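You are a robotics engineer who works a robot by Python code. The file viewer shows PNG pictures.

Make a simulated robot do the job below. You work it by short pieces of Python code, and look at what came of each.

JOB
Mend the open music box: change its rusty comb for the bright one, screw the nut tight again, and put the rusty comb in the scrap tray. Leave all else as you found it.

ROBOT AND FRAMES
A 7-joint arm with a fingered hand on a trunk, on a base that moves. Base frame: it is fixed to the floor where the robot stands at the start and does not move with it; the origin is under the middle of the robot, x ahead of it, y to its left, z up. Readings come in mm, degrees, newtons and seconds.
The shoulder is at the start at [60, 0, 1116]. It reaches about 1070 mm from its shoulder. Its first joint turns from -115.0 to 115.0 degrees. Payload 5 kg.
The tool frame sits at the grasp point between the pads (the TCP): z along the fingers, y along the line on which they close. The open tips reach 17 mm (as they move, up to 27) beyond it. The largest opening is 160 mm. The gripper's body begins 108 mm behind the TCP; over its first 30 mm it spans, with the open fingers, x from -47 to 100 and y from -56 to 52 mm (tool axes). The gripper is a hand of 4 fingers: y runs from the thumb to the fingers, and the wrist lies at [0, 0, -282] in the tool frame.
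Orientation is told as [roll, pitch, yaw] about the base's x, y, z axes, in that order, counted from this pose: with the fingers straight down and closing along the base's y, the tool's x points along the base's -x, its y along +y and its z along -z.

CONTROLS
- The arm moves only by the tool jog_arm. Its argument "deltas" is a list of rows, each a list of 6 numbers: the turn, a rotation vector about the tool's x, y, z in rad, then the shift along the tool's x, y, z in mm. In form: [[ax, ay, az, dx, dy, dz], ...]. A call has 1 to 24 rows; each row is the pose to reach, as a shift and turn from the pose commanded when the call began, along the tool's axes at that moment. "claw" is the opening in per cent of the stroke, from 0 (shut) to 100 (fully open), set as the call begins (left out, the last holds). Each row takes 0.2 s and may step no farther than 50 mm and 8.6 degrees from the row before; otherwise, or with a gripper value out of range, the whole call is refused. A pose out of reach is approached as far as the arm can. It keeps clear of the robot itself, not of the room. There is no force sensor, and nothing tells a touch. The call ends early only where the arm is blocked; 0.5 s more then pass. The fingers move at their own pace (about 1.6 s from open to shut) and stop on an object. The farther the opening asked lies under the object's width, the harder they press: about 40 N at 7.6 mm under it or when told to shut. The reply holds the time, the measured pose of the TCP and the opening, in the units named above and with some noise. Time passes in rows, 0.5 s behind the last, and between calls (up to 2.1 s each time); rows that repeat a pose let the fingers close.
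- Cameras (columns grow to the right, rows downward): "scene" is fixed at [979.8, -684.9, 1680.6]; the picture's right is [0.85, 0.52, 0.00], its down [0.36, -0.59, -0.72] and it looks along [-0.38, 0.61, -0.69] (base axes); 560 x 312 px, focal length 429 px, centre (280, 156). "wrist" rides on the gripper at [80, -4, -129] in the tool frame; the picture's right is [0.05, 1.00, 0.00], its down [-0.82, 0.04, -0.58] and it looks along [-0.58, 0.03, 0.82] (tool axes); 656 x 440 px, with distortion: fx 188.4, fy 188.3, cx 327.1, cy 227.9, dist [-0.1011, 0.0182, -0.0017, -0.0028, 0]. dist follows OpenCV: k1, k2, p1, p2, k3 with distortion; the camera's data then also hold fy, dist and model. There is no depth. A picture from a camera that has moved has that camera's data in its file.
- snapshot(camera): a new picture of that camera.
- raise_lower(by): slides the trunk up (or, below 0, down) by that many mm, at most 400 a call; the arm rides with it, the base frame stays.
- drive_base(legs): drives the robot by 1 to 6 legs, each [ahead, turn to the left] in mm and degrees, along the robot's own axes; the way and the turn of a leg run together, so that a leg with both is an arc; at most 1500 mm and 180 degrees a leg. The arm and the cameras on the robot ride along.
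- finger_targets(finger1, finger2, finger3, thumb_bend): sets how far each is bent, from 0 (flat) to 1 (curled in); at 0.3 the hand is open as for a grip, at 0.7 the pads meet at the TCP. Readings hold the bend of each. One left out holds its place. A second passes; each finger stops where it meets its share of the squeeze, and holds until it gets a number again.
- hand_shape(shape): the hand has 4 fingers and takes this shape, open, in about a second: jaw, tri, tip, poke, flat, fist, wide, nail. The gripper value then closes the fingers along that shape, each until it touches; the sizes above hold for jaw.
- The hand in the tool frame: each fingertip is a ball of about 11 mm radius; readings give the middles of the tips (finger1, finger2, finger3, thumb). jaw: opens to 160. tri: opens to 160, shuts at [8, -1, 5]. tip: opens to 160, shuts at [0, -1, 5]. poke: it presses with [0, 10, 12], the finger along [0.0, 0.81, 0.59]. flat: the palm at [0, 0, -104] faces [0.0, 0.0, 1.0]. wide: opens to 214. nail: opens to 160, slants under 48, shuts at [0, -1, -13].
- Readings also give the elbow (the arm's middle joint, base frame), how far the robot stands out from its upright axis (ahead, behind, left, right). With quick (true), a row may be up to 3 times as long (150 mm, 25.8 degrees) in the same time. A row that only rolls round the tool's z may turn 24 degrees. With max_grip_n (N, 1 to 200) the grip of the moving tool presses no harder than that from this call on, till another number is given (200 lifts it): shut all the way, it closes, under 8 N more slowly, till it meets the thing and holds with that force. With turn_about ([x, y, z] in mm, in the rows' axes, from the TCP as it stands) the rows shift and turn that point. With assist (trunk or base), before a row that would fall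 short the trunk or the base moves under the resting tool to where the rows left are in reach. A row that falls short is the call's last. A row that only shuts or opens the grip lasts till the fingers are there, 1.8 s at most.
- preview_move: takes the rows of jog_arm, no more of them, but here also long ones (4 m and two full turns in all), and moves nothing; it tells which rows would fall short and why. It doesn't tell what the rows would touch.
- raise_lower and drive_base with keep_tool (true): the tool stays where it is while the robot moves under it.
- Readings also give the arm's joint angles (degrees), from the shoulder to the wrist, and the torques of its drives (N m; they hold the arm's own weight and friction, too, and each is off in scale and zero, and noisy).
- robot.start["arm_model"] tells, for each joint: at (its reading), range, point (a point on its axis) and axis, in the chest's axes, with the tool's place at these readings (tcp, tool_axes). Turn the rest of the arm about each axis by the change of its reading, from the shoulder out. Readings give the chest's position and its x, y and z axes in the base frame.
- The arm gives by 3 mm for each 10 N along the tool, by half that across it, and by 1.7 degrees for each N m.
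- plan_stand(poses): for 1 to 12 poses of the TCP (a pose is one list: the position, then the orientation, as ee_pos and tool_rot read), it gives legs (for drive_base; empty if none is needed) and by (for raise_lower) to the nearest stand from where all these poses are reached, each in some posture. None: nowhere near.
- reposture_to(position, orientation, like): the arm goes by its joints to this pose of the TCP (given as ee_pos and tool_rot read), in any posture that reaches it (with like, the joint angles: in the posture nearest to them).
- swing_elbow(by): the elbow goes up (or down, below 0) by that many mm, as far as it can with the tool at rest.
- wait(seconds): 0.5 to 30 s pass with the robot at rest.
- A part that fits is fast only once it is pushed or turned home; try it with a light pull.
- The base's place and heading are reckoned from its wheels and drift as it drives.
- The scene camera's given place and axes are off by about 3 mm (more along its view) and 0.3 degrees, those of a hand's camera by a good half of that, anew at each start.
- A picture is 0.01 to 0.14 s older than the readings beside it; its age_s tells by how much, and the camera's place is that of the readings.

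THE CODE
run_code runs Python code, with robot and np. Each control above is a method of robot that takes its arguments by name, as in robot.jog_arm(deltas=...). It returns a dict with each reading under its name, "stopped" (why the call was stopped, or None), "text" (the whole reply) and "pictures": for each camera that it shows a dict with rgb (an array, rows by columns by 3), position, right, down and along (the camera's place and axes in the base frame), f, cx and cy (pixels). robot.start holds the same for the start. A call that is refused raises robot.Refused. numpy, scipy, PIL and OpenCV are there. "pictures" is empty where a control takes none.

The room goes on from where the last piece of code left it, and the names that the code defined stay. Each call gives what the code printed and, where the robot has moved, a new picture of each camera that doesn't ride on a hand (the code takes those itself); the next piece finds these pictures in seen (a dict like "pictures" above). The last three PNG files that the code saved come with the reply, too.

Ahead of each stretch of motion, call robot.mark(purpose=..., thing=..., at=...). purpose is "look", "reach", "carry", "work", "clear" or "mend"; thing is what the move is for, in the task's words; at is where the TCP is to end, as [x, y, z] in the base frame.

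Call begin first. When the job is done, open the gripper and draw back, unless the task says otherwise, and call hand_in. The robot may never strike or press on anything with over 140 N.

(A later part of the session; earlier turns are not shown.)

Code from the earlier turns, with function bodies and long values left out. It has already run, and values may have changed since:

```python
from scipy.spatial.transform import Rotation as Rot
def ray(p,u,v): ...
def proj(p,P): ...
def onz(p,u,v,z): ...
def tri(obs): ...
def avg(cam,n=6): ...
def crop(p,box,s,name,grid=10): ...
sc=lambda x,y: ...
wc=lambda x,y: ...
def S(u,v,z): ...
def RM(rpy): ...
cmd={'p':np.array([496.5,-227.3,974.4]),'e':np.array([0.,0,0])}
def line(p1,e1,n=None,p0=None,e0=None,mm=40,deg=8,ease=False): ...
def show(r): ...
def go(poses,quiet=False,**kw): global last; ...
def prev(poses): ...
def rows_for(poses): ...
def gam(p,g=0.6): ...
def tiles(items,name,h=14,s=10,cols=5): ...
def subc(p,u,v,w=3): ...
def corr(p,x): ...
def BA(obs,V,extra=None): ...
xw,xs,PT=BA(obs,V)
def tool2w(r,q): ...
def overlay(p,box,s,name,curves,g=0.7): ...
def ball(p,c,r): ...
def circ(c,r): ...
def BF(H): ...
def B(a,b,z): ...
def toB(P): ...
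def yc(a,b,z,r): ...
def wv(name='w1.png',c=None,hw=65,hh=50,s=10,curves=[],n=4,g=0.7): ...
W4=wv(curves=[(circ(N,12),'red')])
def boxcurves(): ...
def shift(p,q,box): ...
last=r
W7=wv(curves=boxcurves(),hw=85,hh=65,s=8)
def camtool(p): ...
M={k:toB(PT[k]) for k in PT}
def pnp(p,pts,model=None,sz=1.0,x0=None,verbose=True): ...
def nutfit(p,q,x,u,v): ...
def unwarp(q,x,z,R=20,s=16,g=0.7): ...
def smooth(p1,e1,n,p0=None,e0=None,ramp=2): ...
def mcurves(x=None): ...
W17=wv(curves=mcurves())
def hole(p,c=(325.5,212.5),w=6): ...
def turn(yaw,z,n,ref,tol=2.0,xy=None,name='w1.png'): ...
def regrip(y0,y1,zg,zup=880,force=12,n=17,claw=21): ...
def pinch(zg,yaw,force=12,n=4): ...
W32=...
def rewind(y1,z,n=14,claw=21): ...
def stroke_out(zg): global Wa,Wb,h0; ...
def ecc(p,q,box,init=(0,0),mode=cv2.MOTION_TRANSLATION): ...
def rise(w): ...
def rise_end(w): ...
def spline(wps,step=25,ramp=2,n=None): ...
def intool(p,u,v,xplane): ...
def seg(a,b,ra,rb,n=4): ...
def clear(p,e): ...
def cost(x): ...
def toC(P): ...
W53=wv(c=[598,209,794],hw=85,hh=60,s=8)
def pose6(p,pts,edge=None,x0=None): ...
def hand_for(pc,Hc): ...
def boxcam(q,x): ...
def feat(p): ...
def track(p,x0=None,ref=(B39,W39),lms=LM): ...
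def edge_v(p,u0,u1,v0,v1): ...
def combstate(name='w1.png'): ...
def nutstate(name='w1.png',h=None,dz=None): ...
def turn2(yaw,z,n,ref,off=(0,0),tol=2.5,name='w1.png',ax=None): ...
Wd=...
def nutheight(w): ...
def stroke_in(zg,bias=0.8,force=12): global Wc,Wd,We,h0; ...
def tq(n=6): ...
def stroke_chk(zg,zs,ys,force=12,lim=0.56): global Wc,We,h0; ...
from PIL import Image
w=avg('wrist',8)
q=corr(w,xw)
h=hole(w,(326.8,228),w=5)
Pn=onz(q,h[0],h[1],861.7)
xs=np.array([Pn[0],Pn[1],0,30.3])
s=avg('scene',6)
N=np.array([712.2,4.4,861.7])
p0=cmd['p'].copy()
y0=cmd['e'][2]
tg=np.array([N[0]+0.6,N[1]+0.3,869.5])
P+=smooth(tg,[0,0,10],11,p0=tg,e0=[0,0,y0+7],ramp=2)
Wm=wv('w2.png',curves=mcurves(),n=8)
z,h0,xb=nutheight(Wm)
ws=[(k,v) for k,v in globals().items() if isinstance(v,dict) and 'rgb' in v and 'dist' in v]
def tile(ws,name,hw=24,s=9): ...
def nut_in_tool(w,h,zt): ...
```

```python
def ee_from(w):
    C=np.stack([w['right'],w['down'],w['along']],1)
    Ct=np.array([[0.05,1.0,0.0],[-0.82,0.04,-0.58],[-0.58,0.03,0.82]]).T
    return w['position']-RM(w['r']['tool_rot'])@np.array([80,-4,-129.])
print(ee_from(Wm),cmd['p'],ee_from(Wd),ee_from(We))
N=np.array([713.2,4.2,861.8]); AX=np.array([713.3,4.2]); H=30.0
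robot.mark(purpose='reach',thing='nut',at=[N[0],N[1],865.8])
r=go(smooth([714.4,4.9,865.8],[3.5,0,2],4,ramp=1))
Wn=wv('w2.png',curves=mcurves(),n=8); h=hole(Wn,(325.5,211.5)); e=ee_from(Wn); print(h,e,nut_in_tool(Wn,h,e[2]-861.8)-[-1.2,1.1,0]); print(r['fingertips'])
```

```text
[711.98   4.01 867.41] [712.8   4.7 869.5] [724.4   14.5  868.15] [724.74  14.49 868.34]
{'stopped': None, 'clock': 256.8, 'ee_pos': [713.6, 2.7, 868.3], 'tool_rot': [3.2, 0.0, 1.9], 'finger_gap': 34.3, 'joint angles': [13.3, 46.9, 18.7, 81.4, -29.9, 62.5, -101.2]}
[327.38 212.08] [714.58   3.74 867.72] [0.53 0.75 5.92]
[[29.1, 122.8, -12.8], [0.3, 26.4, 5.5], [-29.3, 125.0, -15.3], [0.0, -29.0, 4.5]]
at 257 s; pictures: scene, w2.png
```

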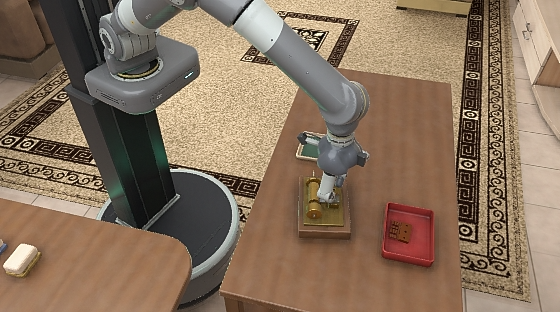

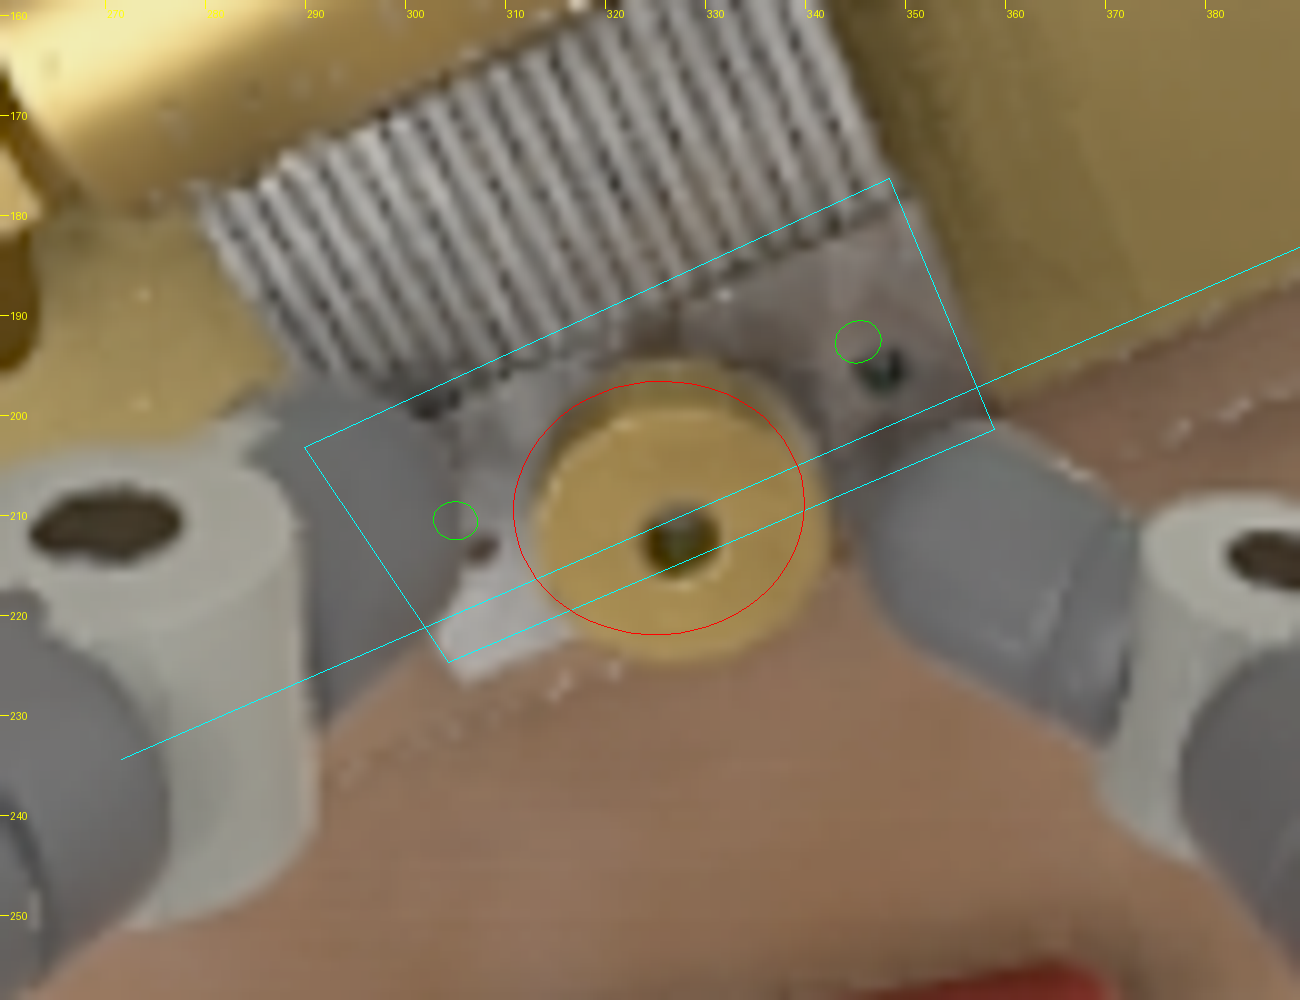

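```python
print(last['joint torques'], last['bend'])
def ee2(w):
    C=np.stack([w['right'],w['down'],w['along']],1)
    return w['position']-C@CAMOFF
# camera offset in the camera's own axes, from many stored pictures
offs=[]
for k,v in ws:
    if 'r' in v and k.startswith('W'):
        C=np.stack([v['right'],v['down'],v['along']],1); offs.append(C.T@(v['position']-np.array(v['r']['ee_pos'])))
offs=np.array(offs); CAMOFF=np.median(offs,0); print(CAMOFF,offs.std(0))
for w in (Wd,We,Wm,Wn): print(ee2(w), w['r']['ee_pos'])
w=avg('wrist',12); w['r']=last; print(ee2(w))
for ww in (Wm,w):
    xb=track(ww); print(ee2(ww)-xb[:3])
```

```text
[0.3, -29.2, 5.29, -10.94, 0.2, 0.04, 0.49] [0.02, 0.62, 0.02, 0.62]
[  -0.12    8.83 -151.31] [0.83 1.02 0.97]
[724.52  14.18 868.51] [723.9, 13.7, 867.9]
[724.87  14.53 868.74] [723.3, 13.7, 868.4]
[712.22   4.06 867.89] [711.6, 2.9, 869.5]
[714.78   3.59 868.17] [713.6, 2.7, 868.3]
[714.78   3.59 868.17]
track [714.35   5.08  -0.06  30.7 ] [0.01, 0.02, 0.03, 0.42, 0.32, 0.02]
[ -2.13  -1.03 867.95]
track [714.35   5.67   1.6   29.19] [0.01, 0.03, 0.06, 0.43, 0.31, 0.02]
[  0.42  -2.08 866.57]
at 257 s; pictures: none, as the robot has not moved
```

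```python
def toolcam(w):
    q=dict(w); r_=np.array([0.05,1.0,0.0]); d_=np.array([-0.82,0.04,-0.58]); a_=np.array([-0.58,0.03,0.82])
    Cs=[];
    for k,v in ws:
        if 'r' in v and k.startswith('W'): Cs.append(RM(v['r']['tool_rot']).T@np.stack([v['right'],v['down'],v['along']],1))
    C=Rot.from_matrix(np.array(Cs)).mean().as_matrix()
    q['right'],q['down'],q['along']=C.T; q['position']=np.array([80,-4,-129.]); return corr(q,xw)
def sph(c,q,r=11):
    d=np.array(c)-q['position']; L=np.linalg.norm(d); d/=L; a=np.cross(d,[0,1,0]); a/=np.linalg.norm(a); b=np.cross(d,a)
    t=np.linspace(0,2*np.pi,40); rr=r*np.sqrt(1-(r/L)**2)
    return np.array(c)-d*r*r/L+rr*(np.outer(np.cos(t),a)+np.outer(np.sin(t),b))
T=toolcam(Wn); print(T['position'])
overlay(T,(280,185,375,240),13,'w2.png',[(sph([0,26.4,5.5],T),'red'),(sph([0,-29,4.3],T),'red'),(np.array([[0,-40,4.8],[0,40,4.8]]),'cyan')],0.7)
T=toolcam(Wd)
overlay(T,(280,185,375,240),13,'w1.png',[(sph([0,18.9,6.1],T),'red'),(sph([0,-22,3.3],T),'red'),(np.array([[0,-40,6],[0,40,6]]),'cyan')],0.7)
```

```text
[  78.83   -2.04 -129.27]
at 257 s; pictures: w2.png, w1.png
```

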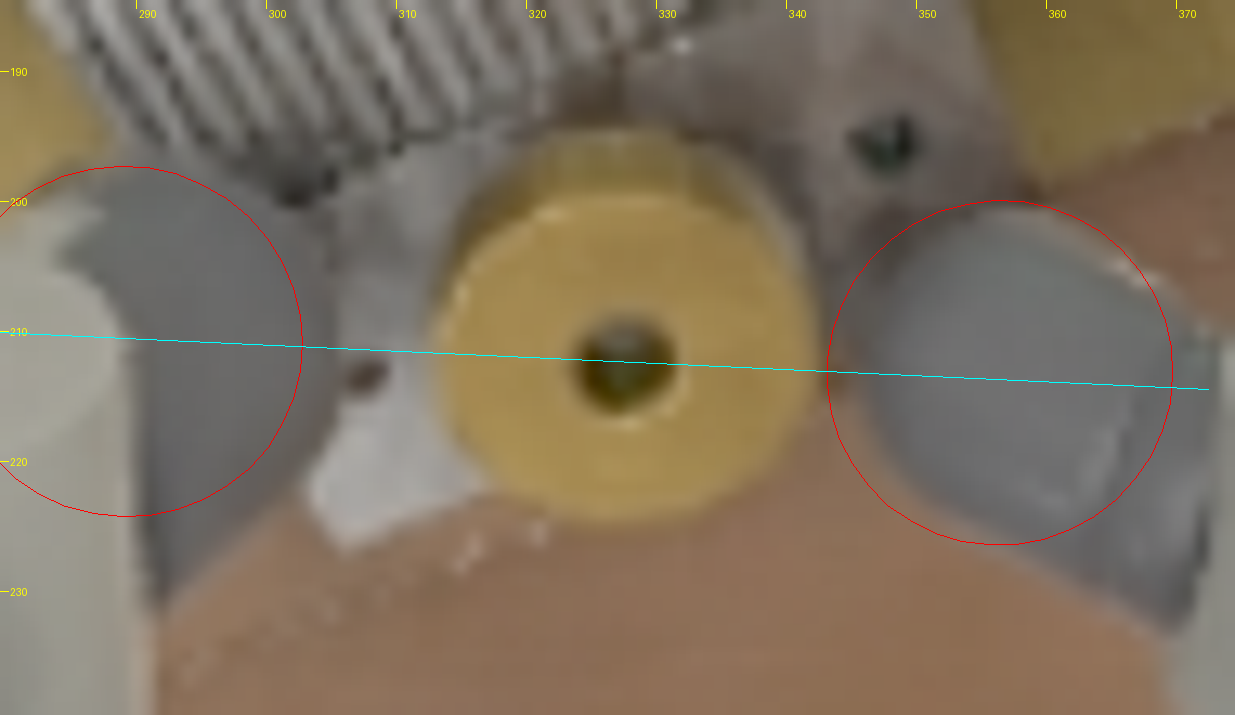

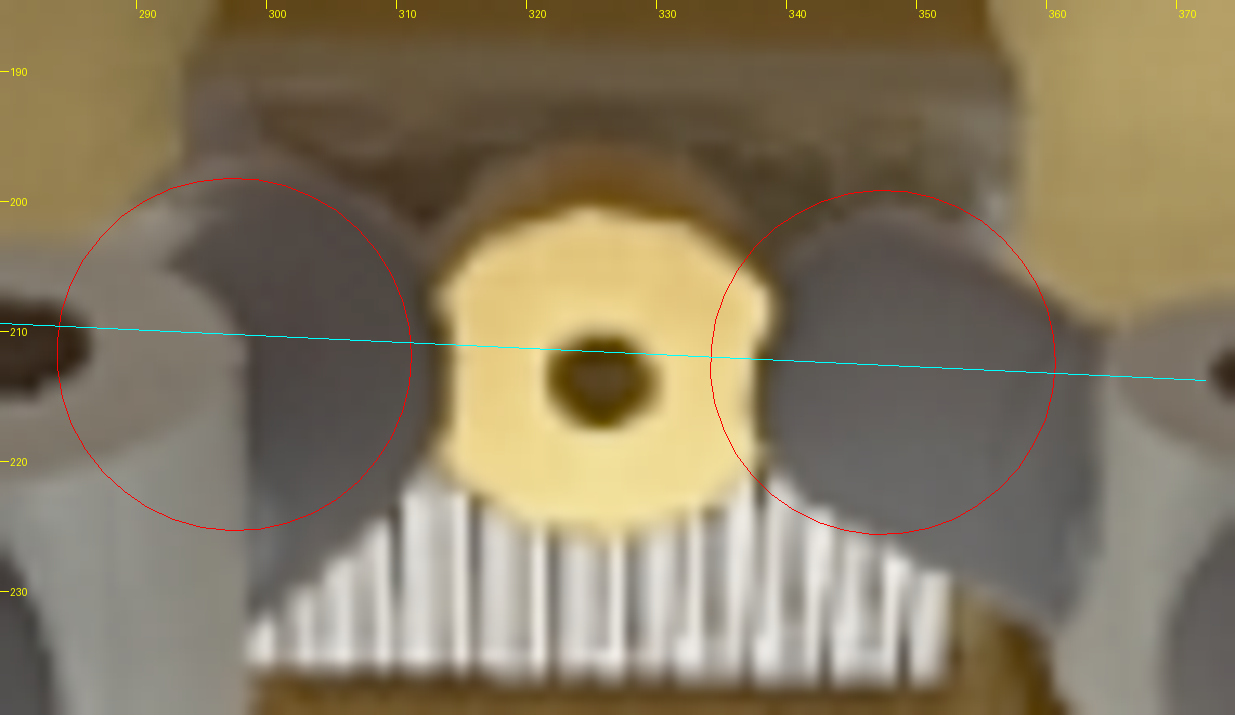

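```python
robot.mark(purpose='work',thing='nut',at=[714.3,5.8,865.0])
r=go([([714.3,5.9,864.9],[3.5,0,2])]*5,claw=0,max_grip_n=20); print(r['bend'],r['fingertips'],r['joint torques'])
Wp=wv('w2.png',curves=[],n=4); hp=hole(Wp,(325.5,212.5)); print(hp); xb=track(Wp); print(ee2(Wp),ee2(Wp)-xb[:3])
```

```text
{'stopped': None, 'clock': 258.3, 'ee_pos': [713.3, 2.7, 868.0], 'tool_rot': [2.5, -0.1, 1.8], 'finger_gap': 26.9, 'joint angles': [12.8, 46.8, 18.4, 81.6, -30.4, 62.3, -100.5]}
[0.16, 0.65, 0.16, 0.63] [[30.2, 107.9, -2.1], [-0.2, 20.8, 4.4], [-29.7, 109.3, -3.6], [-0.5, -26.5, 4.4]] [-0.65, -28.36, 6.05, -9.95, 0.7, 0.37, 0.44]
[327.19 212.53]
track [714.19   6.3    0.79  29.23] [0.01, 0.03, 0.04, 0.43, 0.39, 0.02]
[714.43   4.27 866.88] [  0.23  -2.03 866.08]
at 260 s; pictures: scene, w2.png
```

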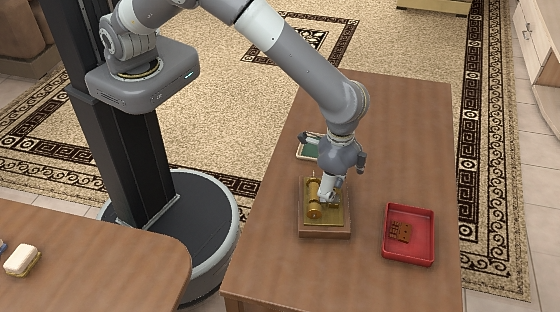

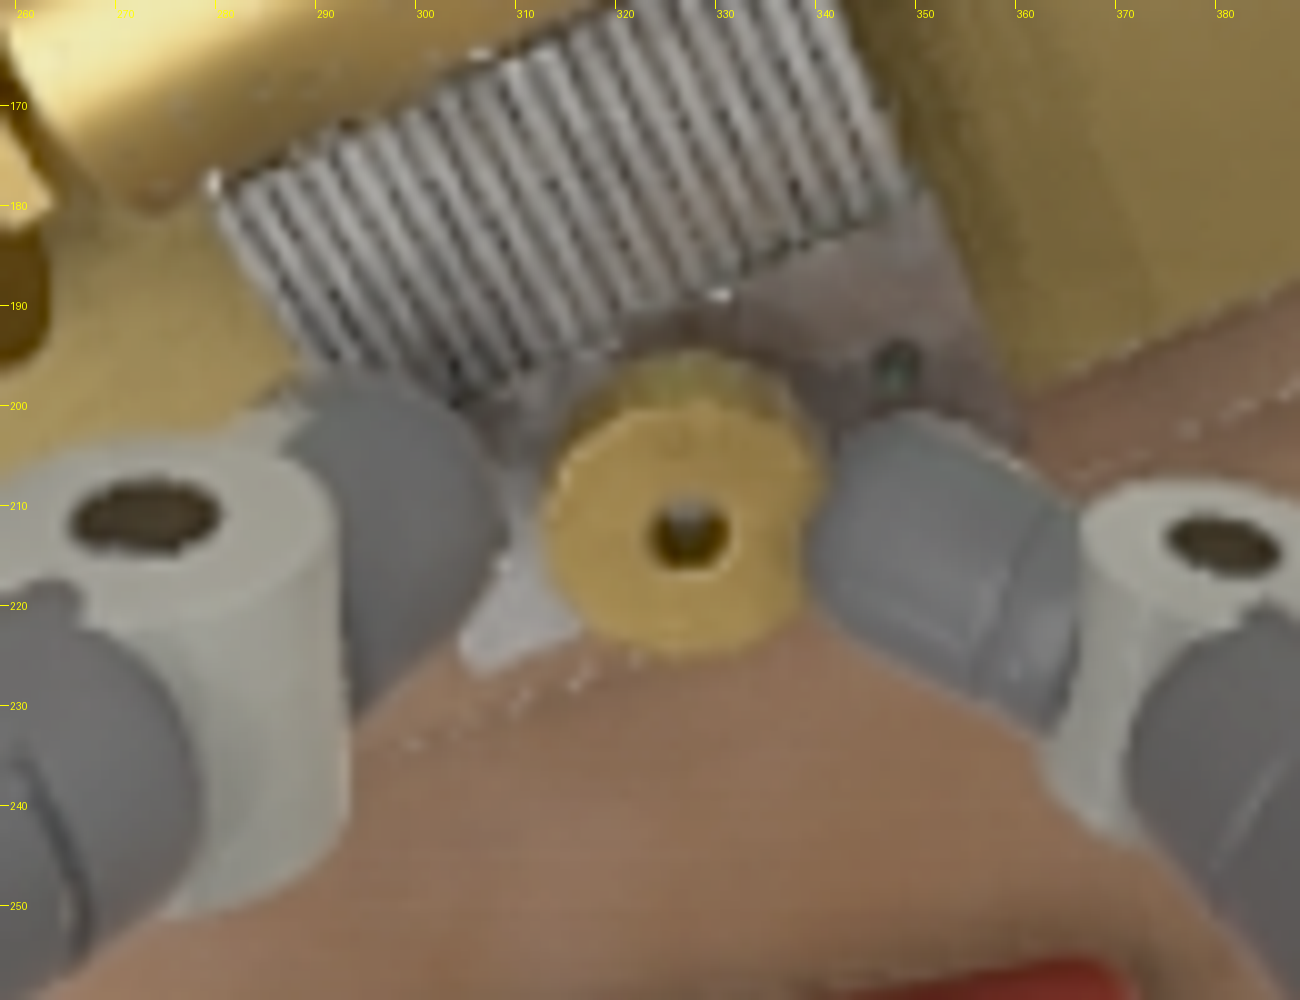

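```python
robot.mark(purpose='work',thing='nut',at=[713.9,4.8,866.0])
P=smooth([713.9,4.8,866.0],[0.3,0,-6],4,ramp=1)
r=go(P); print(r['bend'],r['fingertips'],r['joint torques'])
Wp=wv('w2.png',curves=[],n=4); hp=hole(Wp,(325.5,212.5)); print(hp); xb=track(Wp); print(ee2(Wp),ee2(Wp)-xb[:3])
```

```text
{'stopped': None, 'clock': 262.0, 'ee_pos': [714.2, 4.0, 865.5], 'tool_rot': [-0.1, -0.3, -6.0], 'finger_gap': 26.0, 'joint angles': [9.6, 46.0, 15.3, 82.2, -30.5, 61.6, -91.2]}
[0.27, 0.66, 0.27, 0.63] [[30.6, 95.0, 5.3], [0.5, 18.8, 5.4], [-30.4, 94.7, 5.2], [0.4, -25.8, 3.4]] [1.9, -29.11, 4.09, -10.33, 0.08, 0.5, 0.44]
[326.22 213.01]
track [713.78   5.58   0.33  28.44] [0.05, 0.04, 0.05, 0.4, 0.43, 0.02]
[713.24   5.07 866.48] [ -0.54  -0.51 866.15]
at 262 s; pictures: scene, w2.png
```

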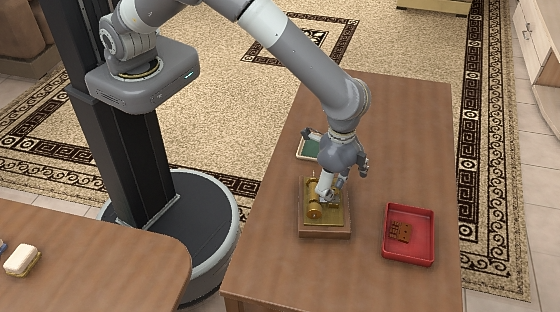

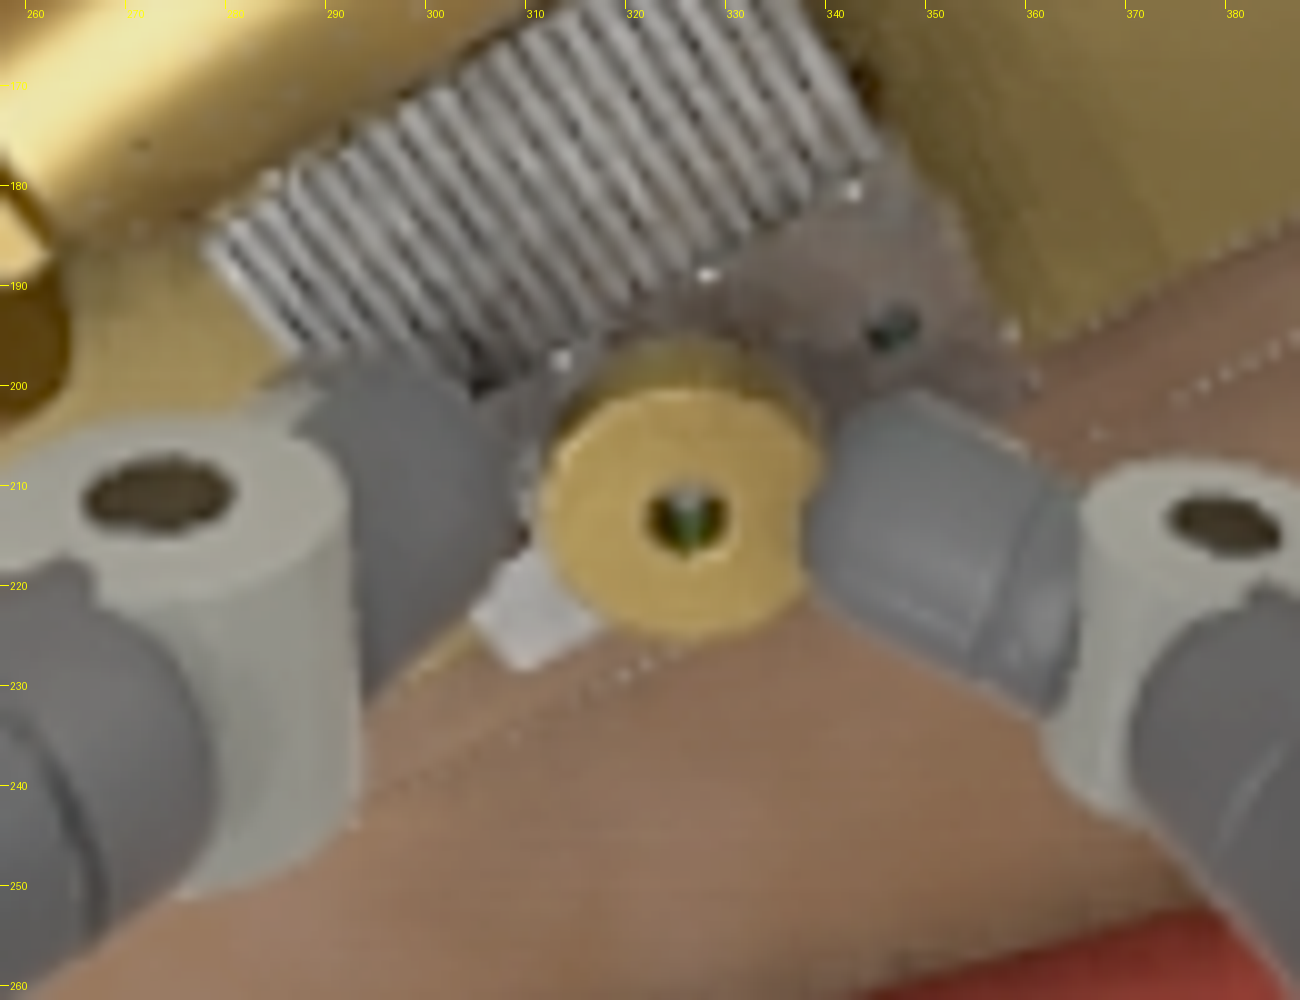

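```python
w=avg('wrist',10); crop(gam(w,0.6),(262,180,332,240),16,'w1.png')
s=avg('scene',10); crop(gam(s,0.7),(296,165,366,225),16,'s.png')
crop(gam(W53,0.7),(262,170,392,270),9,'w0.png')
```

```text
at 262 s; pictures: w1.png, s.png, w0.png
```

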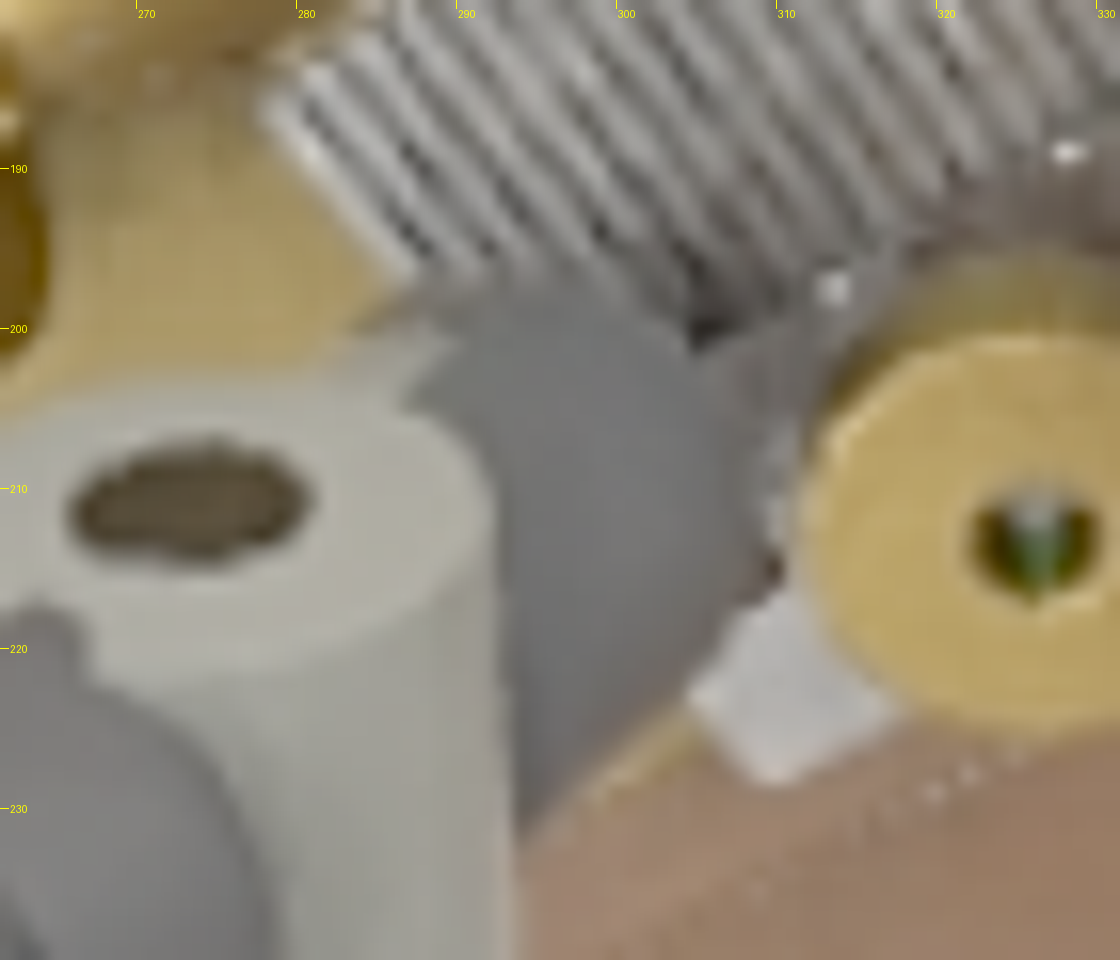

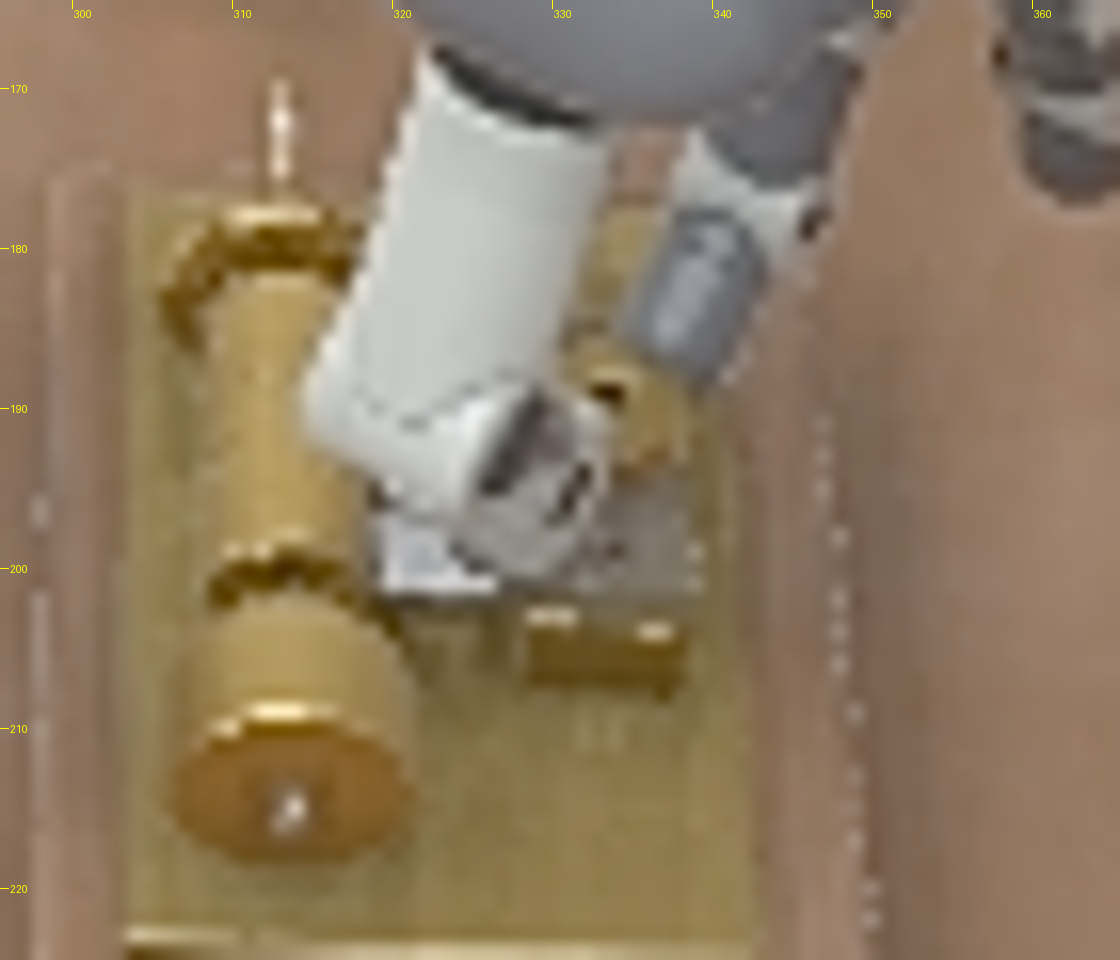

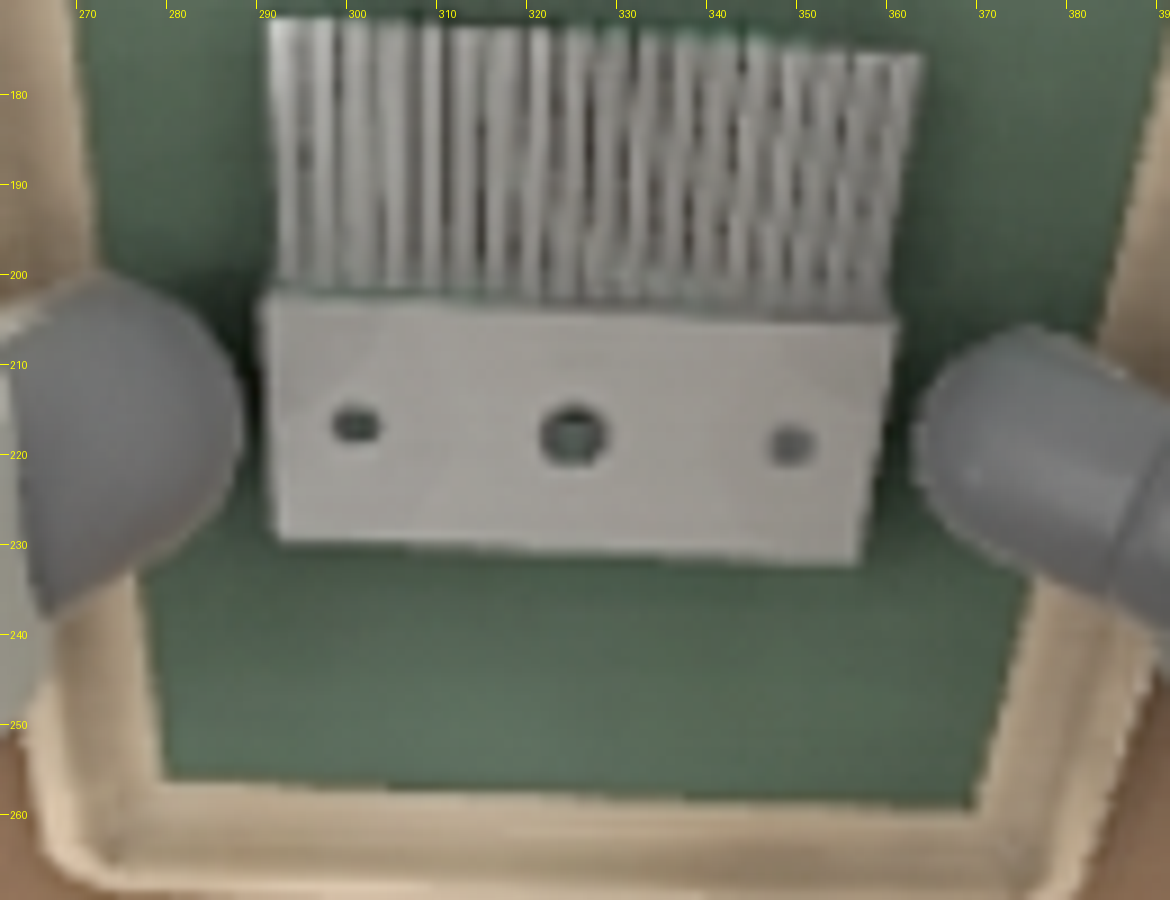

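```python
robot.mark(purpose='work',thing='nut',at=[713.7,4.8,867.3])
P=[([713.8,4.8,867.6],[0,0,-6]),([713.7,4.8,868.4],[0,0,-7]),([713.7,4.8,868.4],[0,0,-10]),([713.7,4.8,868.0],[0,0,-15]),([713.7,4.8,867.5],[0,0,-20]),([713.7,4.8,867.2],[0,0,-24]),([713.7,4.8,867.0],[0,0,-26])]
r=go(P); print(r['bend'],r['fingertips'],r['joint torques'])
Wq=wv('w2.png',curves=mcurves(),n=4); hq=hole(Wq,(325.5,212.5)); print(hq,ee2(Wq))
```

```text
{'stopped': None, 'clock': 263.7, 'ee_pos': [711.5, 5.8, 866.5], 'tool_rot': [0.1, 0.1, -25.9], 'finger_gap': 22.5, 'joint angles': [7.0, 45.6, 11.2, 82.2, -26.5, 61.5, -73.6]}
[0.27, 0.67, 0.27, 0.64] [[30.6, 95.0, 5.3], [0.4, 17.7, 5.1], [-30.4, 94.7, 5.2], [-0.5, -22.8, 3.0]] [4.18, -31.23, 1.43, -13.15, -1.08, -0.8, 0.49]
[324.84 216.01] [711.51   6.17 867.32]
at 264 s; pictures: scene, w2.png
```

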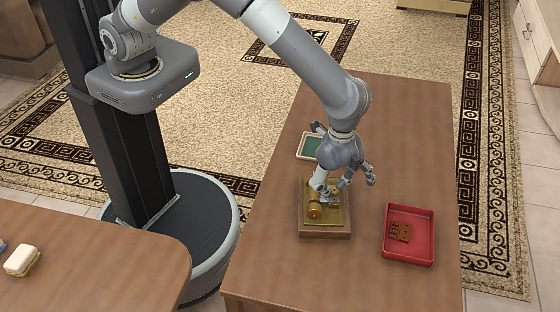

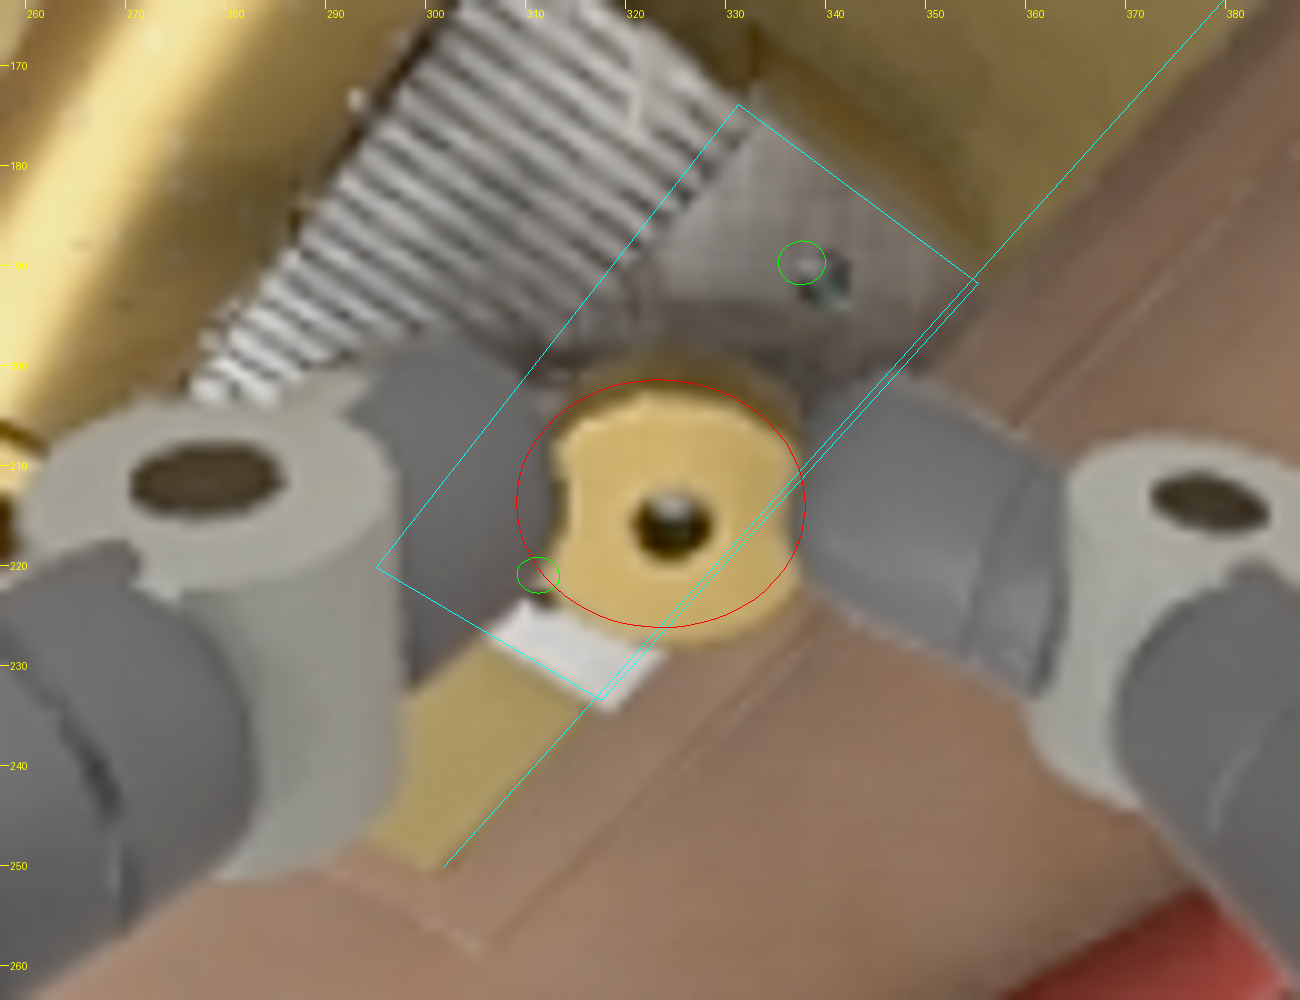

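```python
robot.mark(purpose='mend',thing='nut',at=[714.2,4.3,866.0])
P=[([713.7,4.8,867.0],[0,0,-26])]*2+[([714.0,4.5,866.4],[0,0,-26]),([714.2,4.3,865.8],[0,0,-26])]
r=go(P,claw=18); print(r['bend'],r['fingertips'],r['joint torques'])
Wq=wv('w2.png',curves=mcurves(),n=4); hq=hole(Wq,(325.5,212.5)); print(hq,ee2(Wq))
```

```text
{'stopped': None, 'clock': 265.1, 'ee_pos': [712.3, 4.4, 866.2], 'tool_rot': [-0.1, -0.2, -26.1], 'finger_gap': 28.0, 'joint angles': [6.9, 45.6, 11.1, 82.1, -26.6, 61.4, -73.5]}
[0.27, 0.65, 0.27, 0.63] [[30.6, 95.0, 5.3], [-0.2, 22.3, 4.5], [-30.4, 94.7, 5.2], [-0.1, -25.1, 3.0]] [1.9, -29.25, 3.09, -11.82, -0.34, -0.27, 0.49]
[326.59 213.95] [712.57   5.16 866.35]
at 265 s; pictures: scene, w2.png
```

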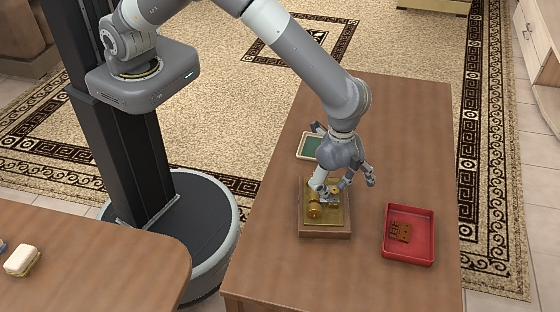

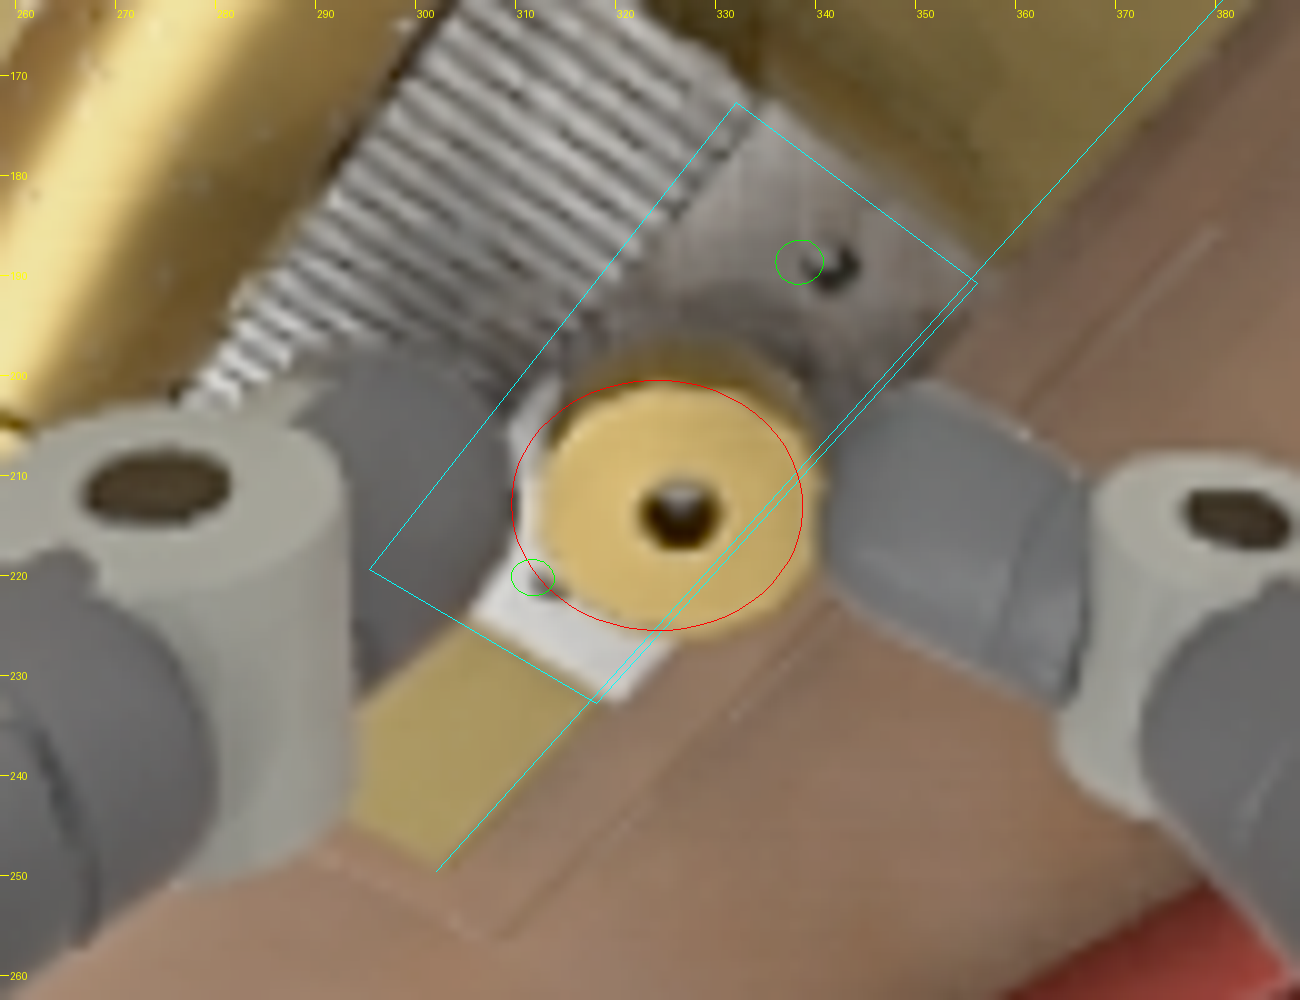

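```python
robot.mark(purpose='work',thing='nut',at=[714.3,4.9,866.0])
r=go([([716.3,4.2,865.8],[0,0,-26])],quiet=True)
w=avg('wrist',3); print(hole(w,(325.5,212.5)))
r=go([([715.6,4.4,865.8],[0,0,-26])],claw=0,max_grip_n=28); print(r['bend'],r['fingertips'],r['joint torques'])
Wq=wv('w2.png',curves=mcurves(),n=4); hq=hole(Wq,(325.5,212.5)); print(hq,ee2(Wq))
```

```text
[325.3  212.97]
{'stopped': None, 'clock': 267.1, 'ee_pos': [713.3, 3.6, 867.0], 'tool_rot': [0.2, -0.1, -25.9], 'finger_gap': 22.2, 'joint angles': [7.1, 45.7, 11.2, 82.0, -26.5, 61.3, -73.7]}
[0.14, 0.66, 0.14, 0.66] [[30.6, 110.0, -3.3], [0.3, 20.3, 3.3], [-29.9, 110.6, -3.8], [-0.1, -19.0, 3.5]] [1.27, -30.13, 4.16, -11.76, -0.05, -0.33, 0.44]
[327.56 213.15] [714.42   4.32 865.89]
at 267 s; pictures: scene, w2.png
```

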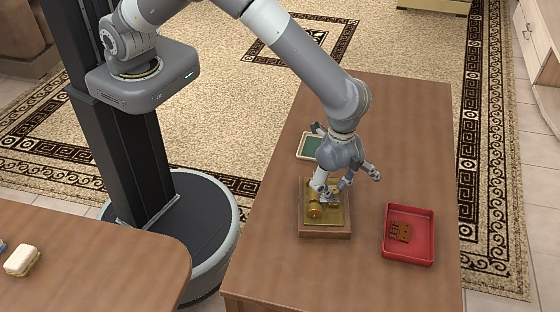

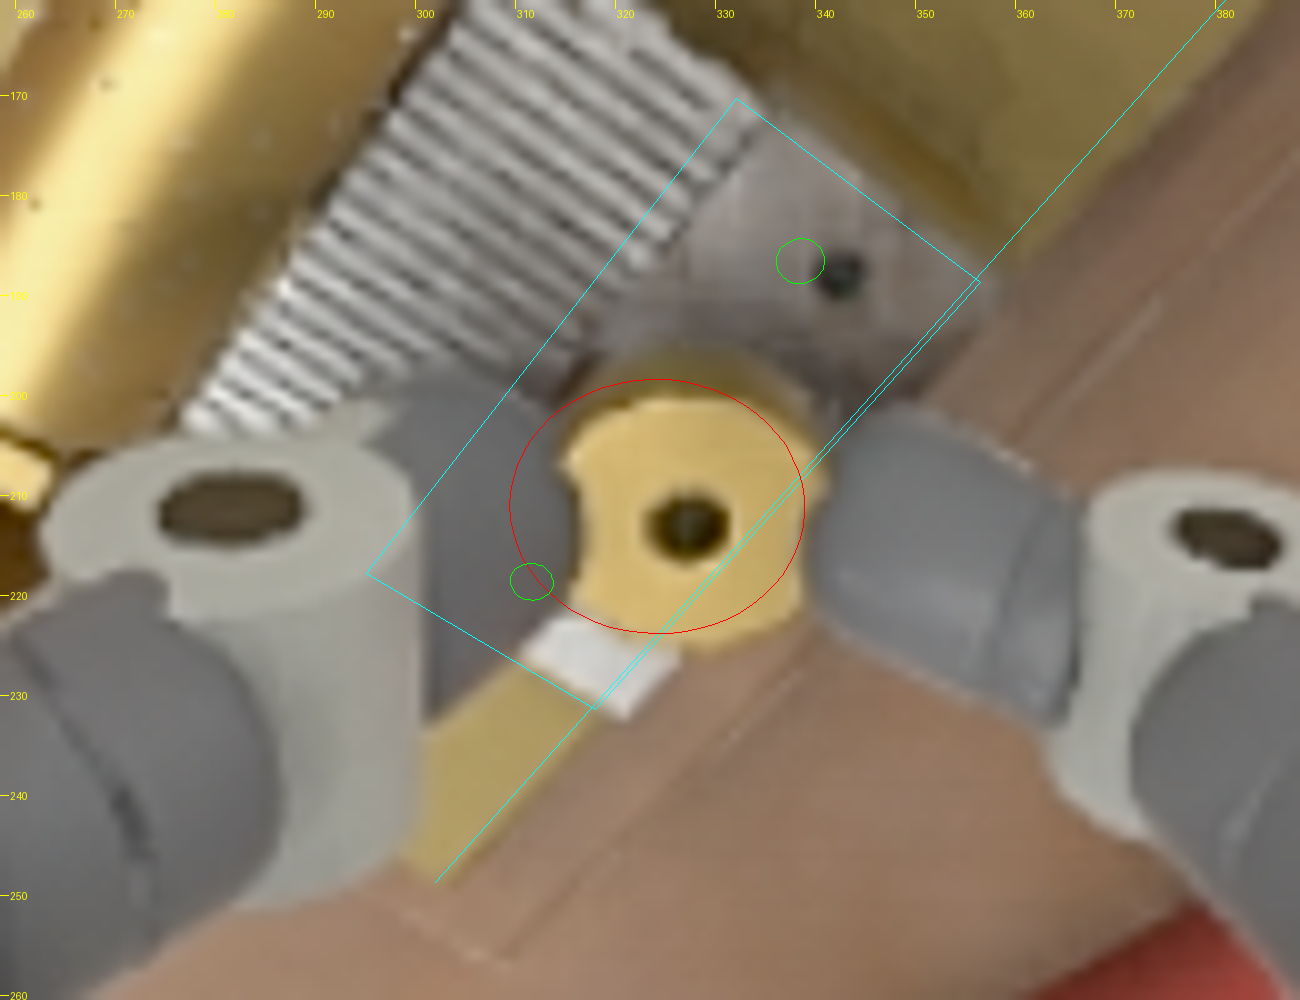

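```python
N=np.array([714.3,5.0,861.7]); AX=np.array([714.3,4.9])
Sa=avg('scene',6)
robot.mark(purpose='work',thing='nut',at=[714.0,4.0,865.8])
ok,Wr=turn2(-46,865.7,6,hq,off=(0,1.2),name='w1.png',tol=2); print(ok,ee2(Wr))
Sb=avg('scene',6)
for bx in ((294,222,312,242),(338,222,356,242),(296,170,312,186)): print(ecc(Sa,Sb,bx))
```

```text
{'stopped': None, 'clock': 268.6, 'ee_pos': [712.4, 1.8, 864.6], 'tool_rot': [0.4, 0.0, -45.7], 'finger_gap': 22.2, 'joint angles': [4.6, 45.3, 7.1, 82.3, -22.3, 60.7, -56.6]}
[0.3, 20.3, 3.3] [-0.1, -19.0, 3.5] [1.41, -29.31, 2.51, -10.9, -0.21, 0.06, 0.46]
hole [327.75 213.54]
True [712.75   3.17 865.23]
(0.995, array([ 0.03, -0.06]))
(0.997, array([-0.09, -0.08]))
(0.852, array([-3.37, -5.43]))
at 269 s; pictures: scene, w1.png
```

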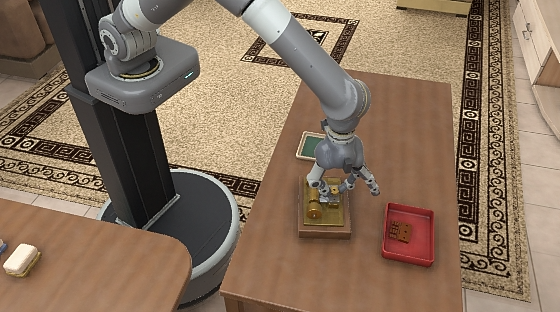

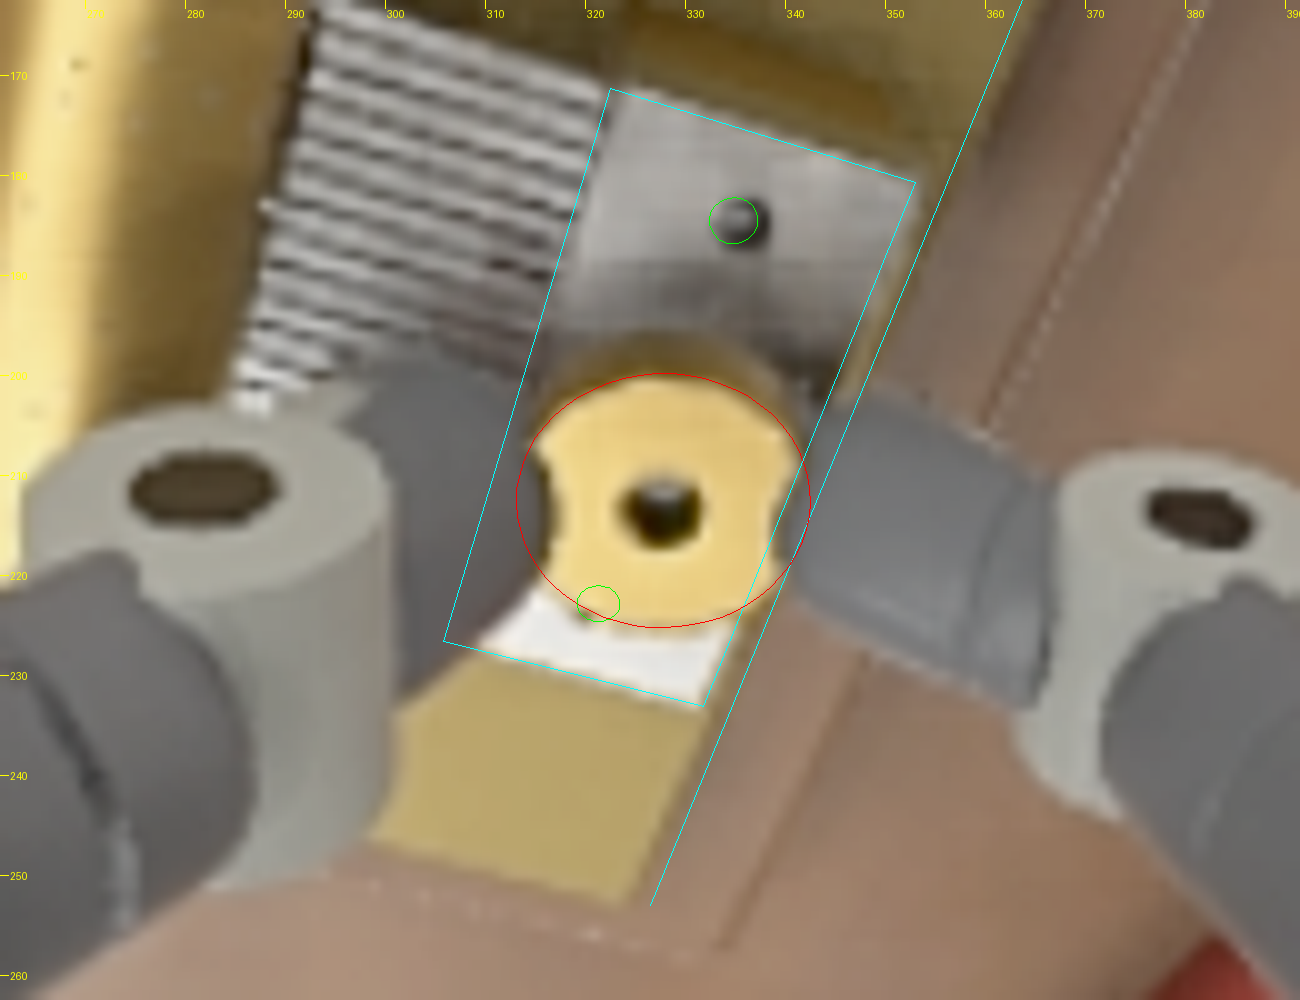

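```python
def boxmove(Sa):
    Sb=avg('scene',4); out=[]
    for bx in ((294,222,312,242),(338,222,356,242)):
        try: out.append(np.round(ecc(Sa,Sb,bx)[1],2))
        except Exception as e: out.append(np.array([9,9]))
    print('box px',out); return max(np.abs(o).max() for o in out)
def steps(ys,z,ref,off,lim=0.56):
    global Wr
    for i,y in enumerate(ys):
        n=int(np.ceil(abs(y-cmd['e'][2])/6.8))+2
        ok,Wr=turn2(y,z,n,ref,off=off,name='w%d.png'%(i%2),tol=1.8)
        t=last['joint torques'][6]; m=boxmove(Sa)
        if not ok or t>lim or m>0.6: print('halt',ok,t,m); return False
    return True
AX=np.array([714.2,4.7])
robot.mark(purpose='work',thing='nut',at=[713.0,4.8,865.8])
print(steps([-73,-100],865.8,hq,(0,1.2)))
```

```text
{'stopped': None, 'clock': 270.0, 'ee_pos': [711.7, 3.0, 865.1], 'tool_rot': [0.2, 0.0, -73.1], 'finger_gap': 22.2, 'joint angles': [0.2, 45.1, 0.8, 82.3, -17.1, 60.6, -32.3]}
[0.3, 20.3, 3.3] [-0.1, -19.0, 3.5] [-0.48, -30.4, 3.54, -13.43, 0.48, -0.41, 0.43]
hole [327.54 213.59]
box px [array([ 0.  , -0.03]), array([-0.16, -0.  ])]
{'stopped': None, 'clock': 271.4, 'ee_pos': [711.8, 7.7, 867.1], 'tool_rot': [0.4, 0.0, -98.1], 'finger_gap': 20.9, 'joint angles': [-3.9, 45.0, -4.8, 82.5, -11.8, 60.3, -10.3]}
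[0.0, 22.6, 5.5] [0.1, -19.7, 4.1] [3.63, -28.95, -0.25, -12.1, 0.13, 0.05, 1.56]
hole [327.39 217.2 ]
box px [array([0.  , 0.03]), array([-0.21, -0.05])]
halt False 1.56 0.21
False
at 271 s; pictures: scene, w0.png, w1.png
```

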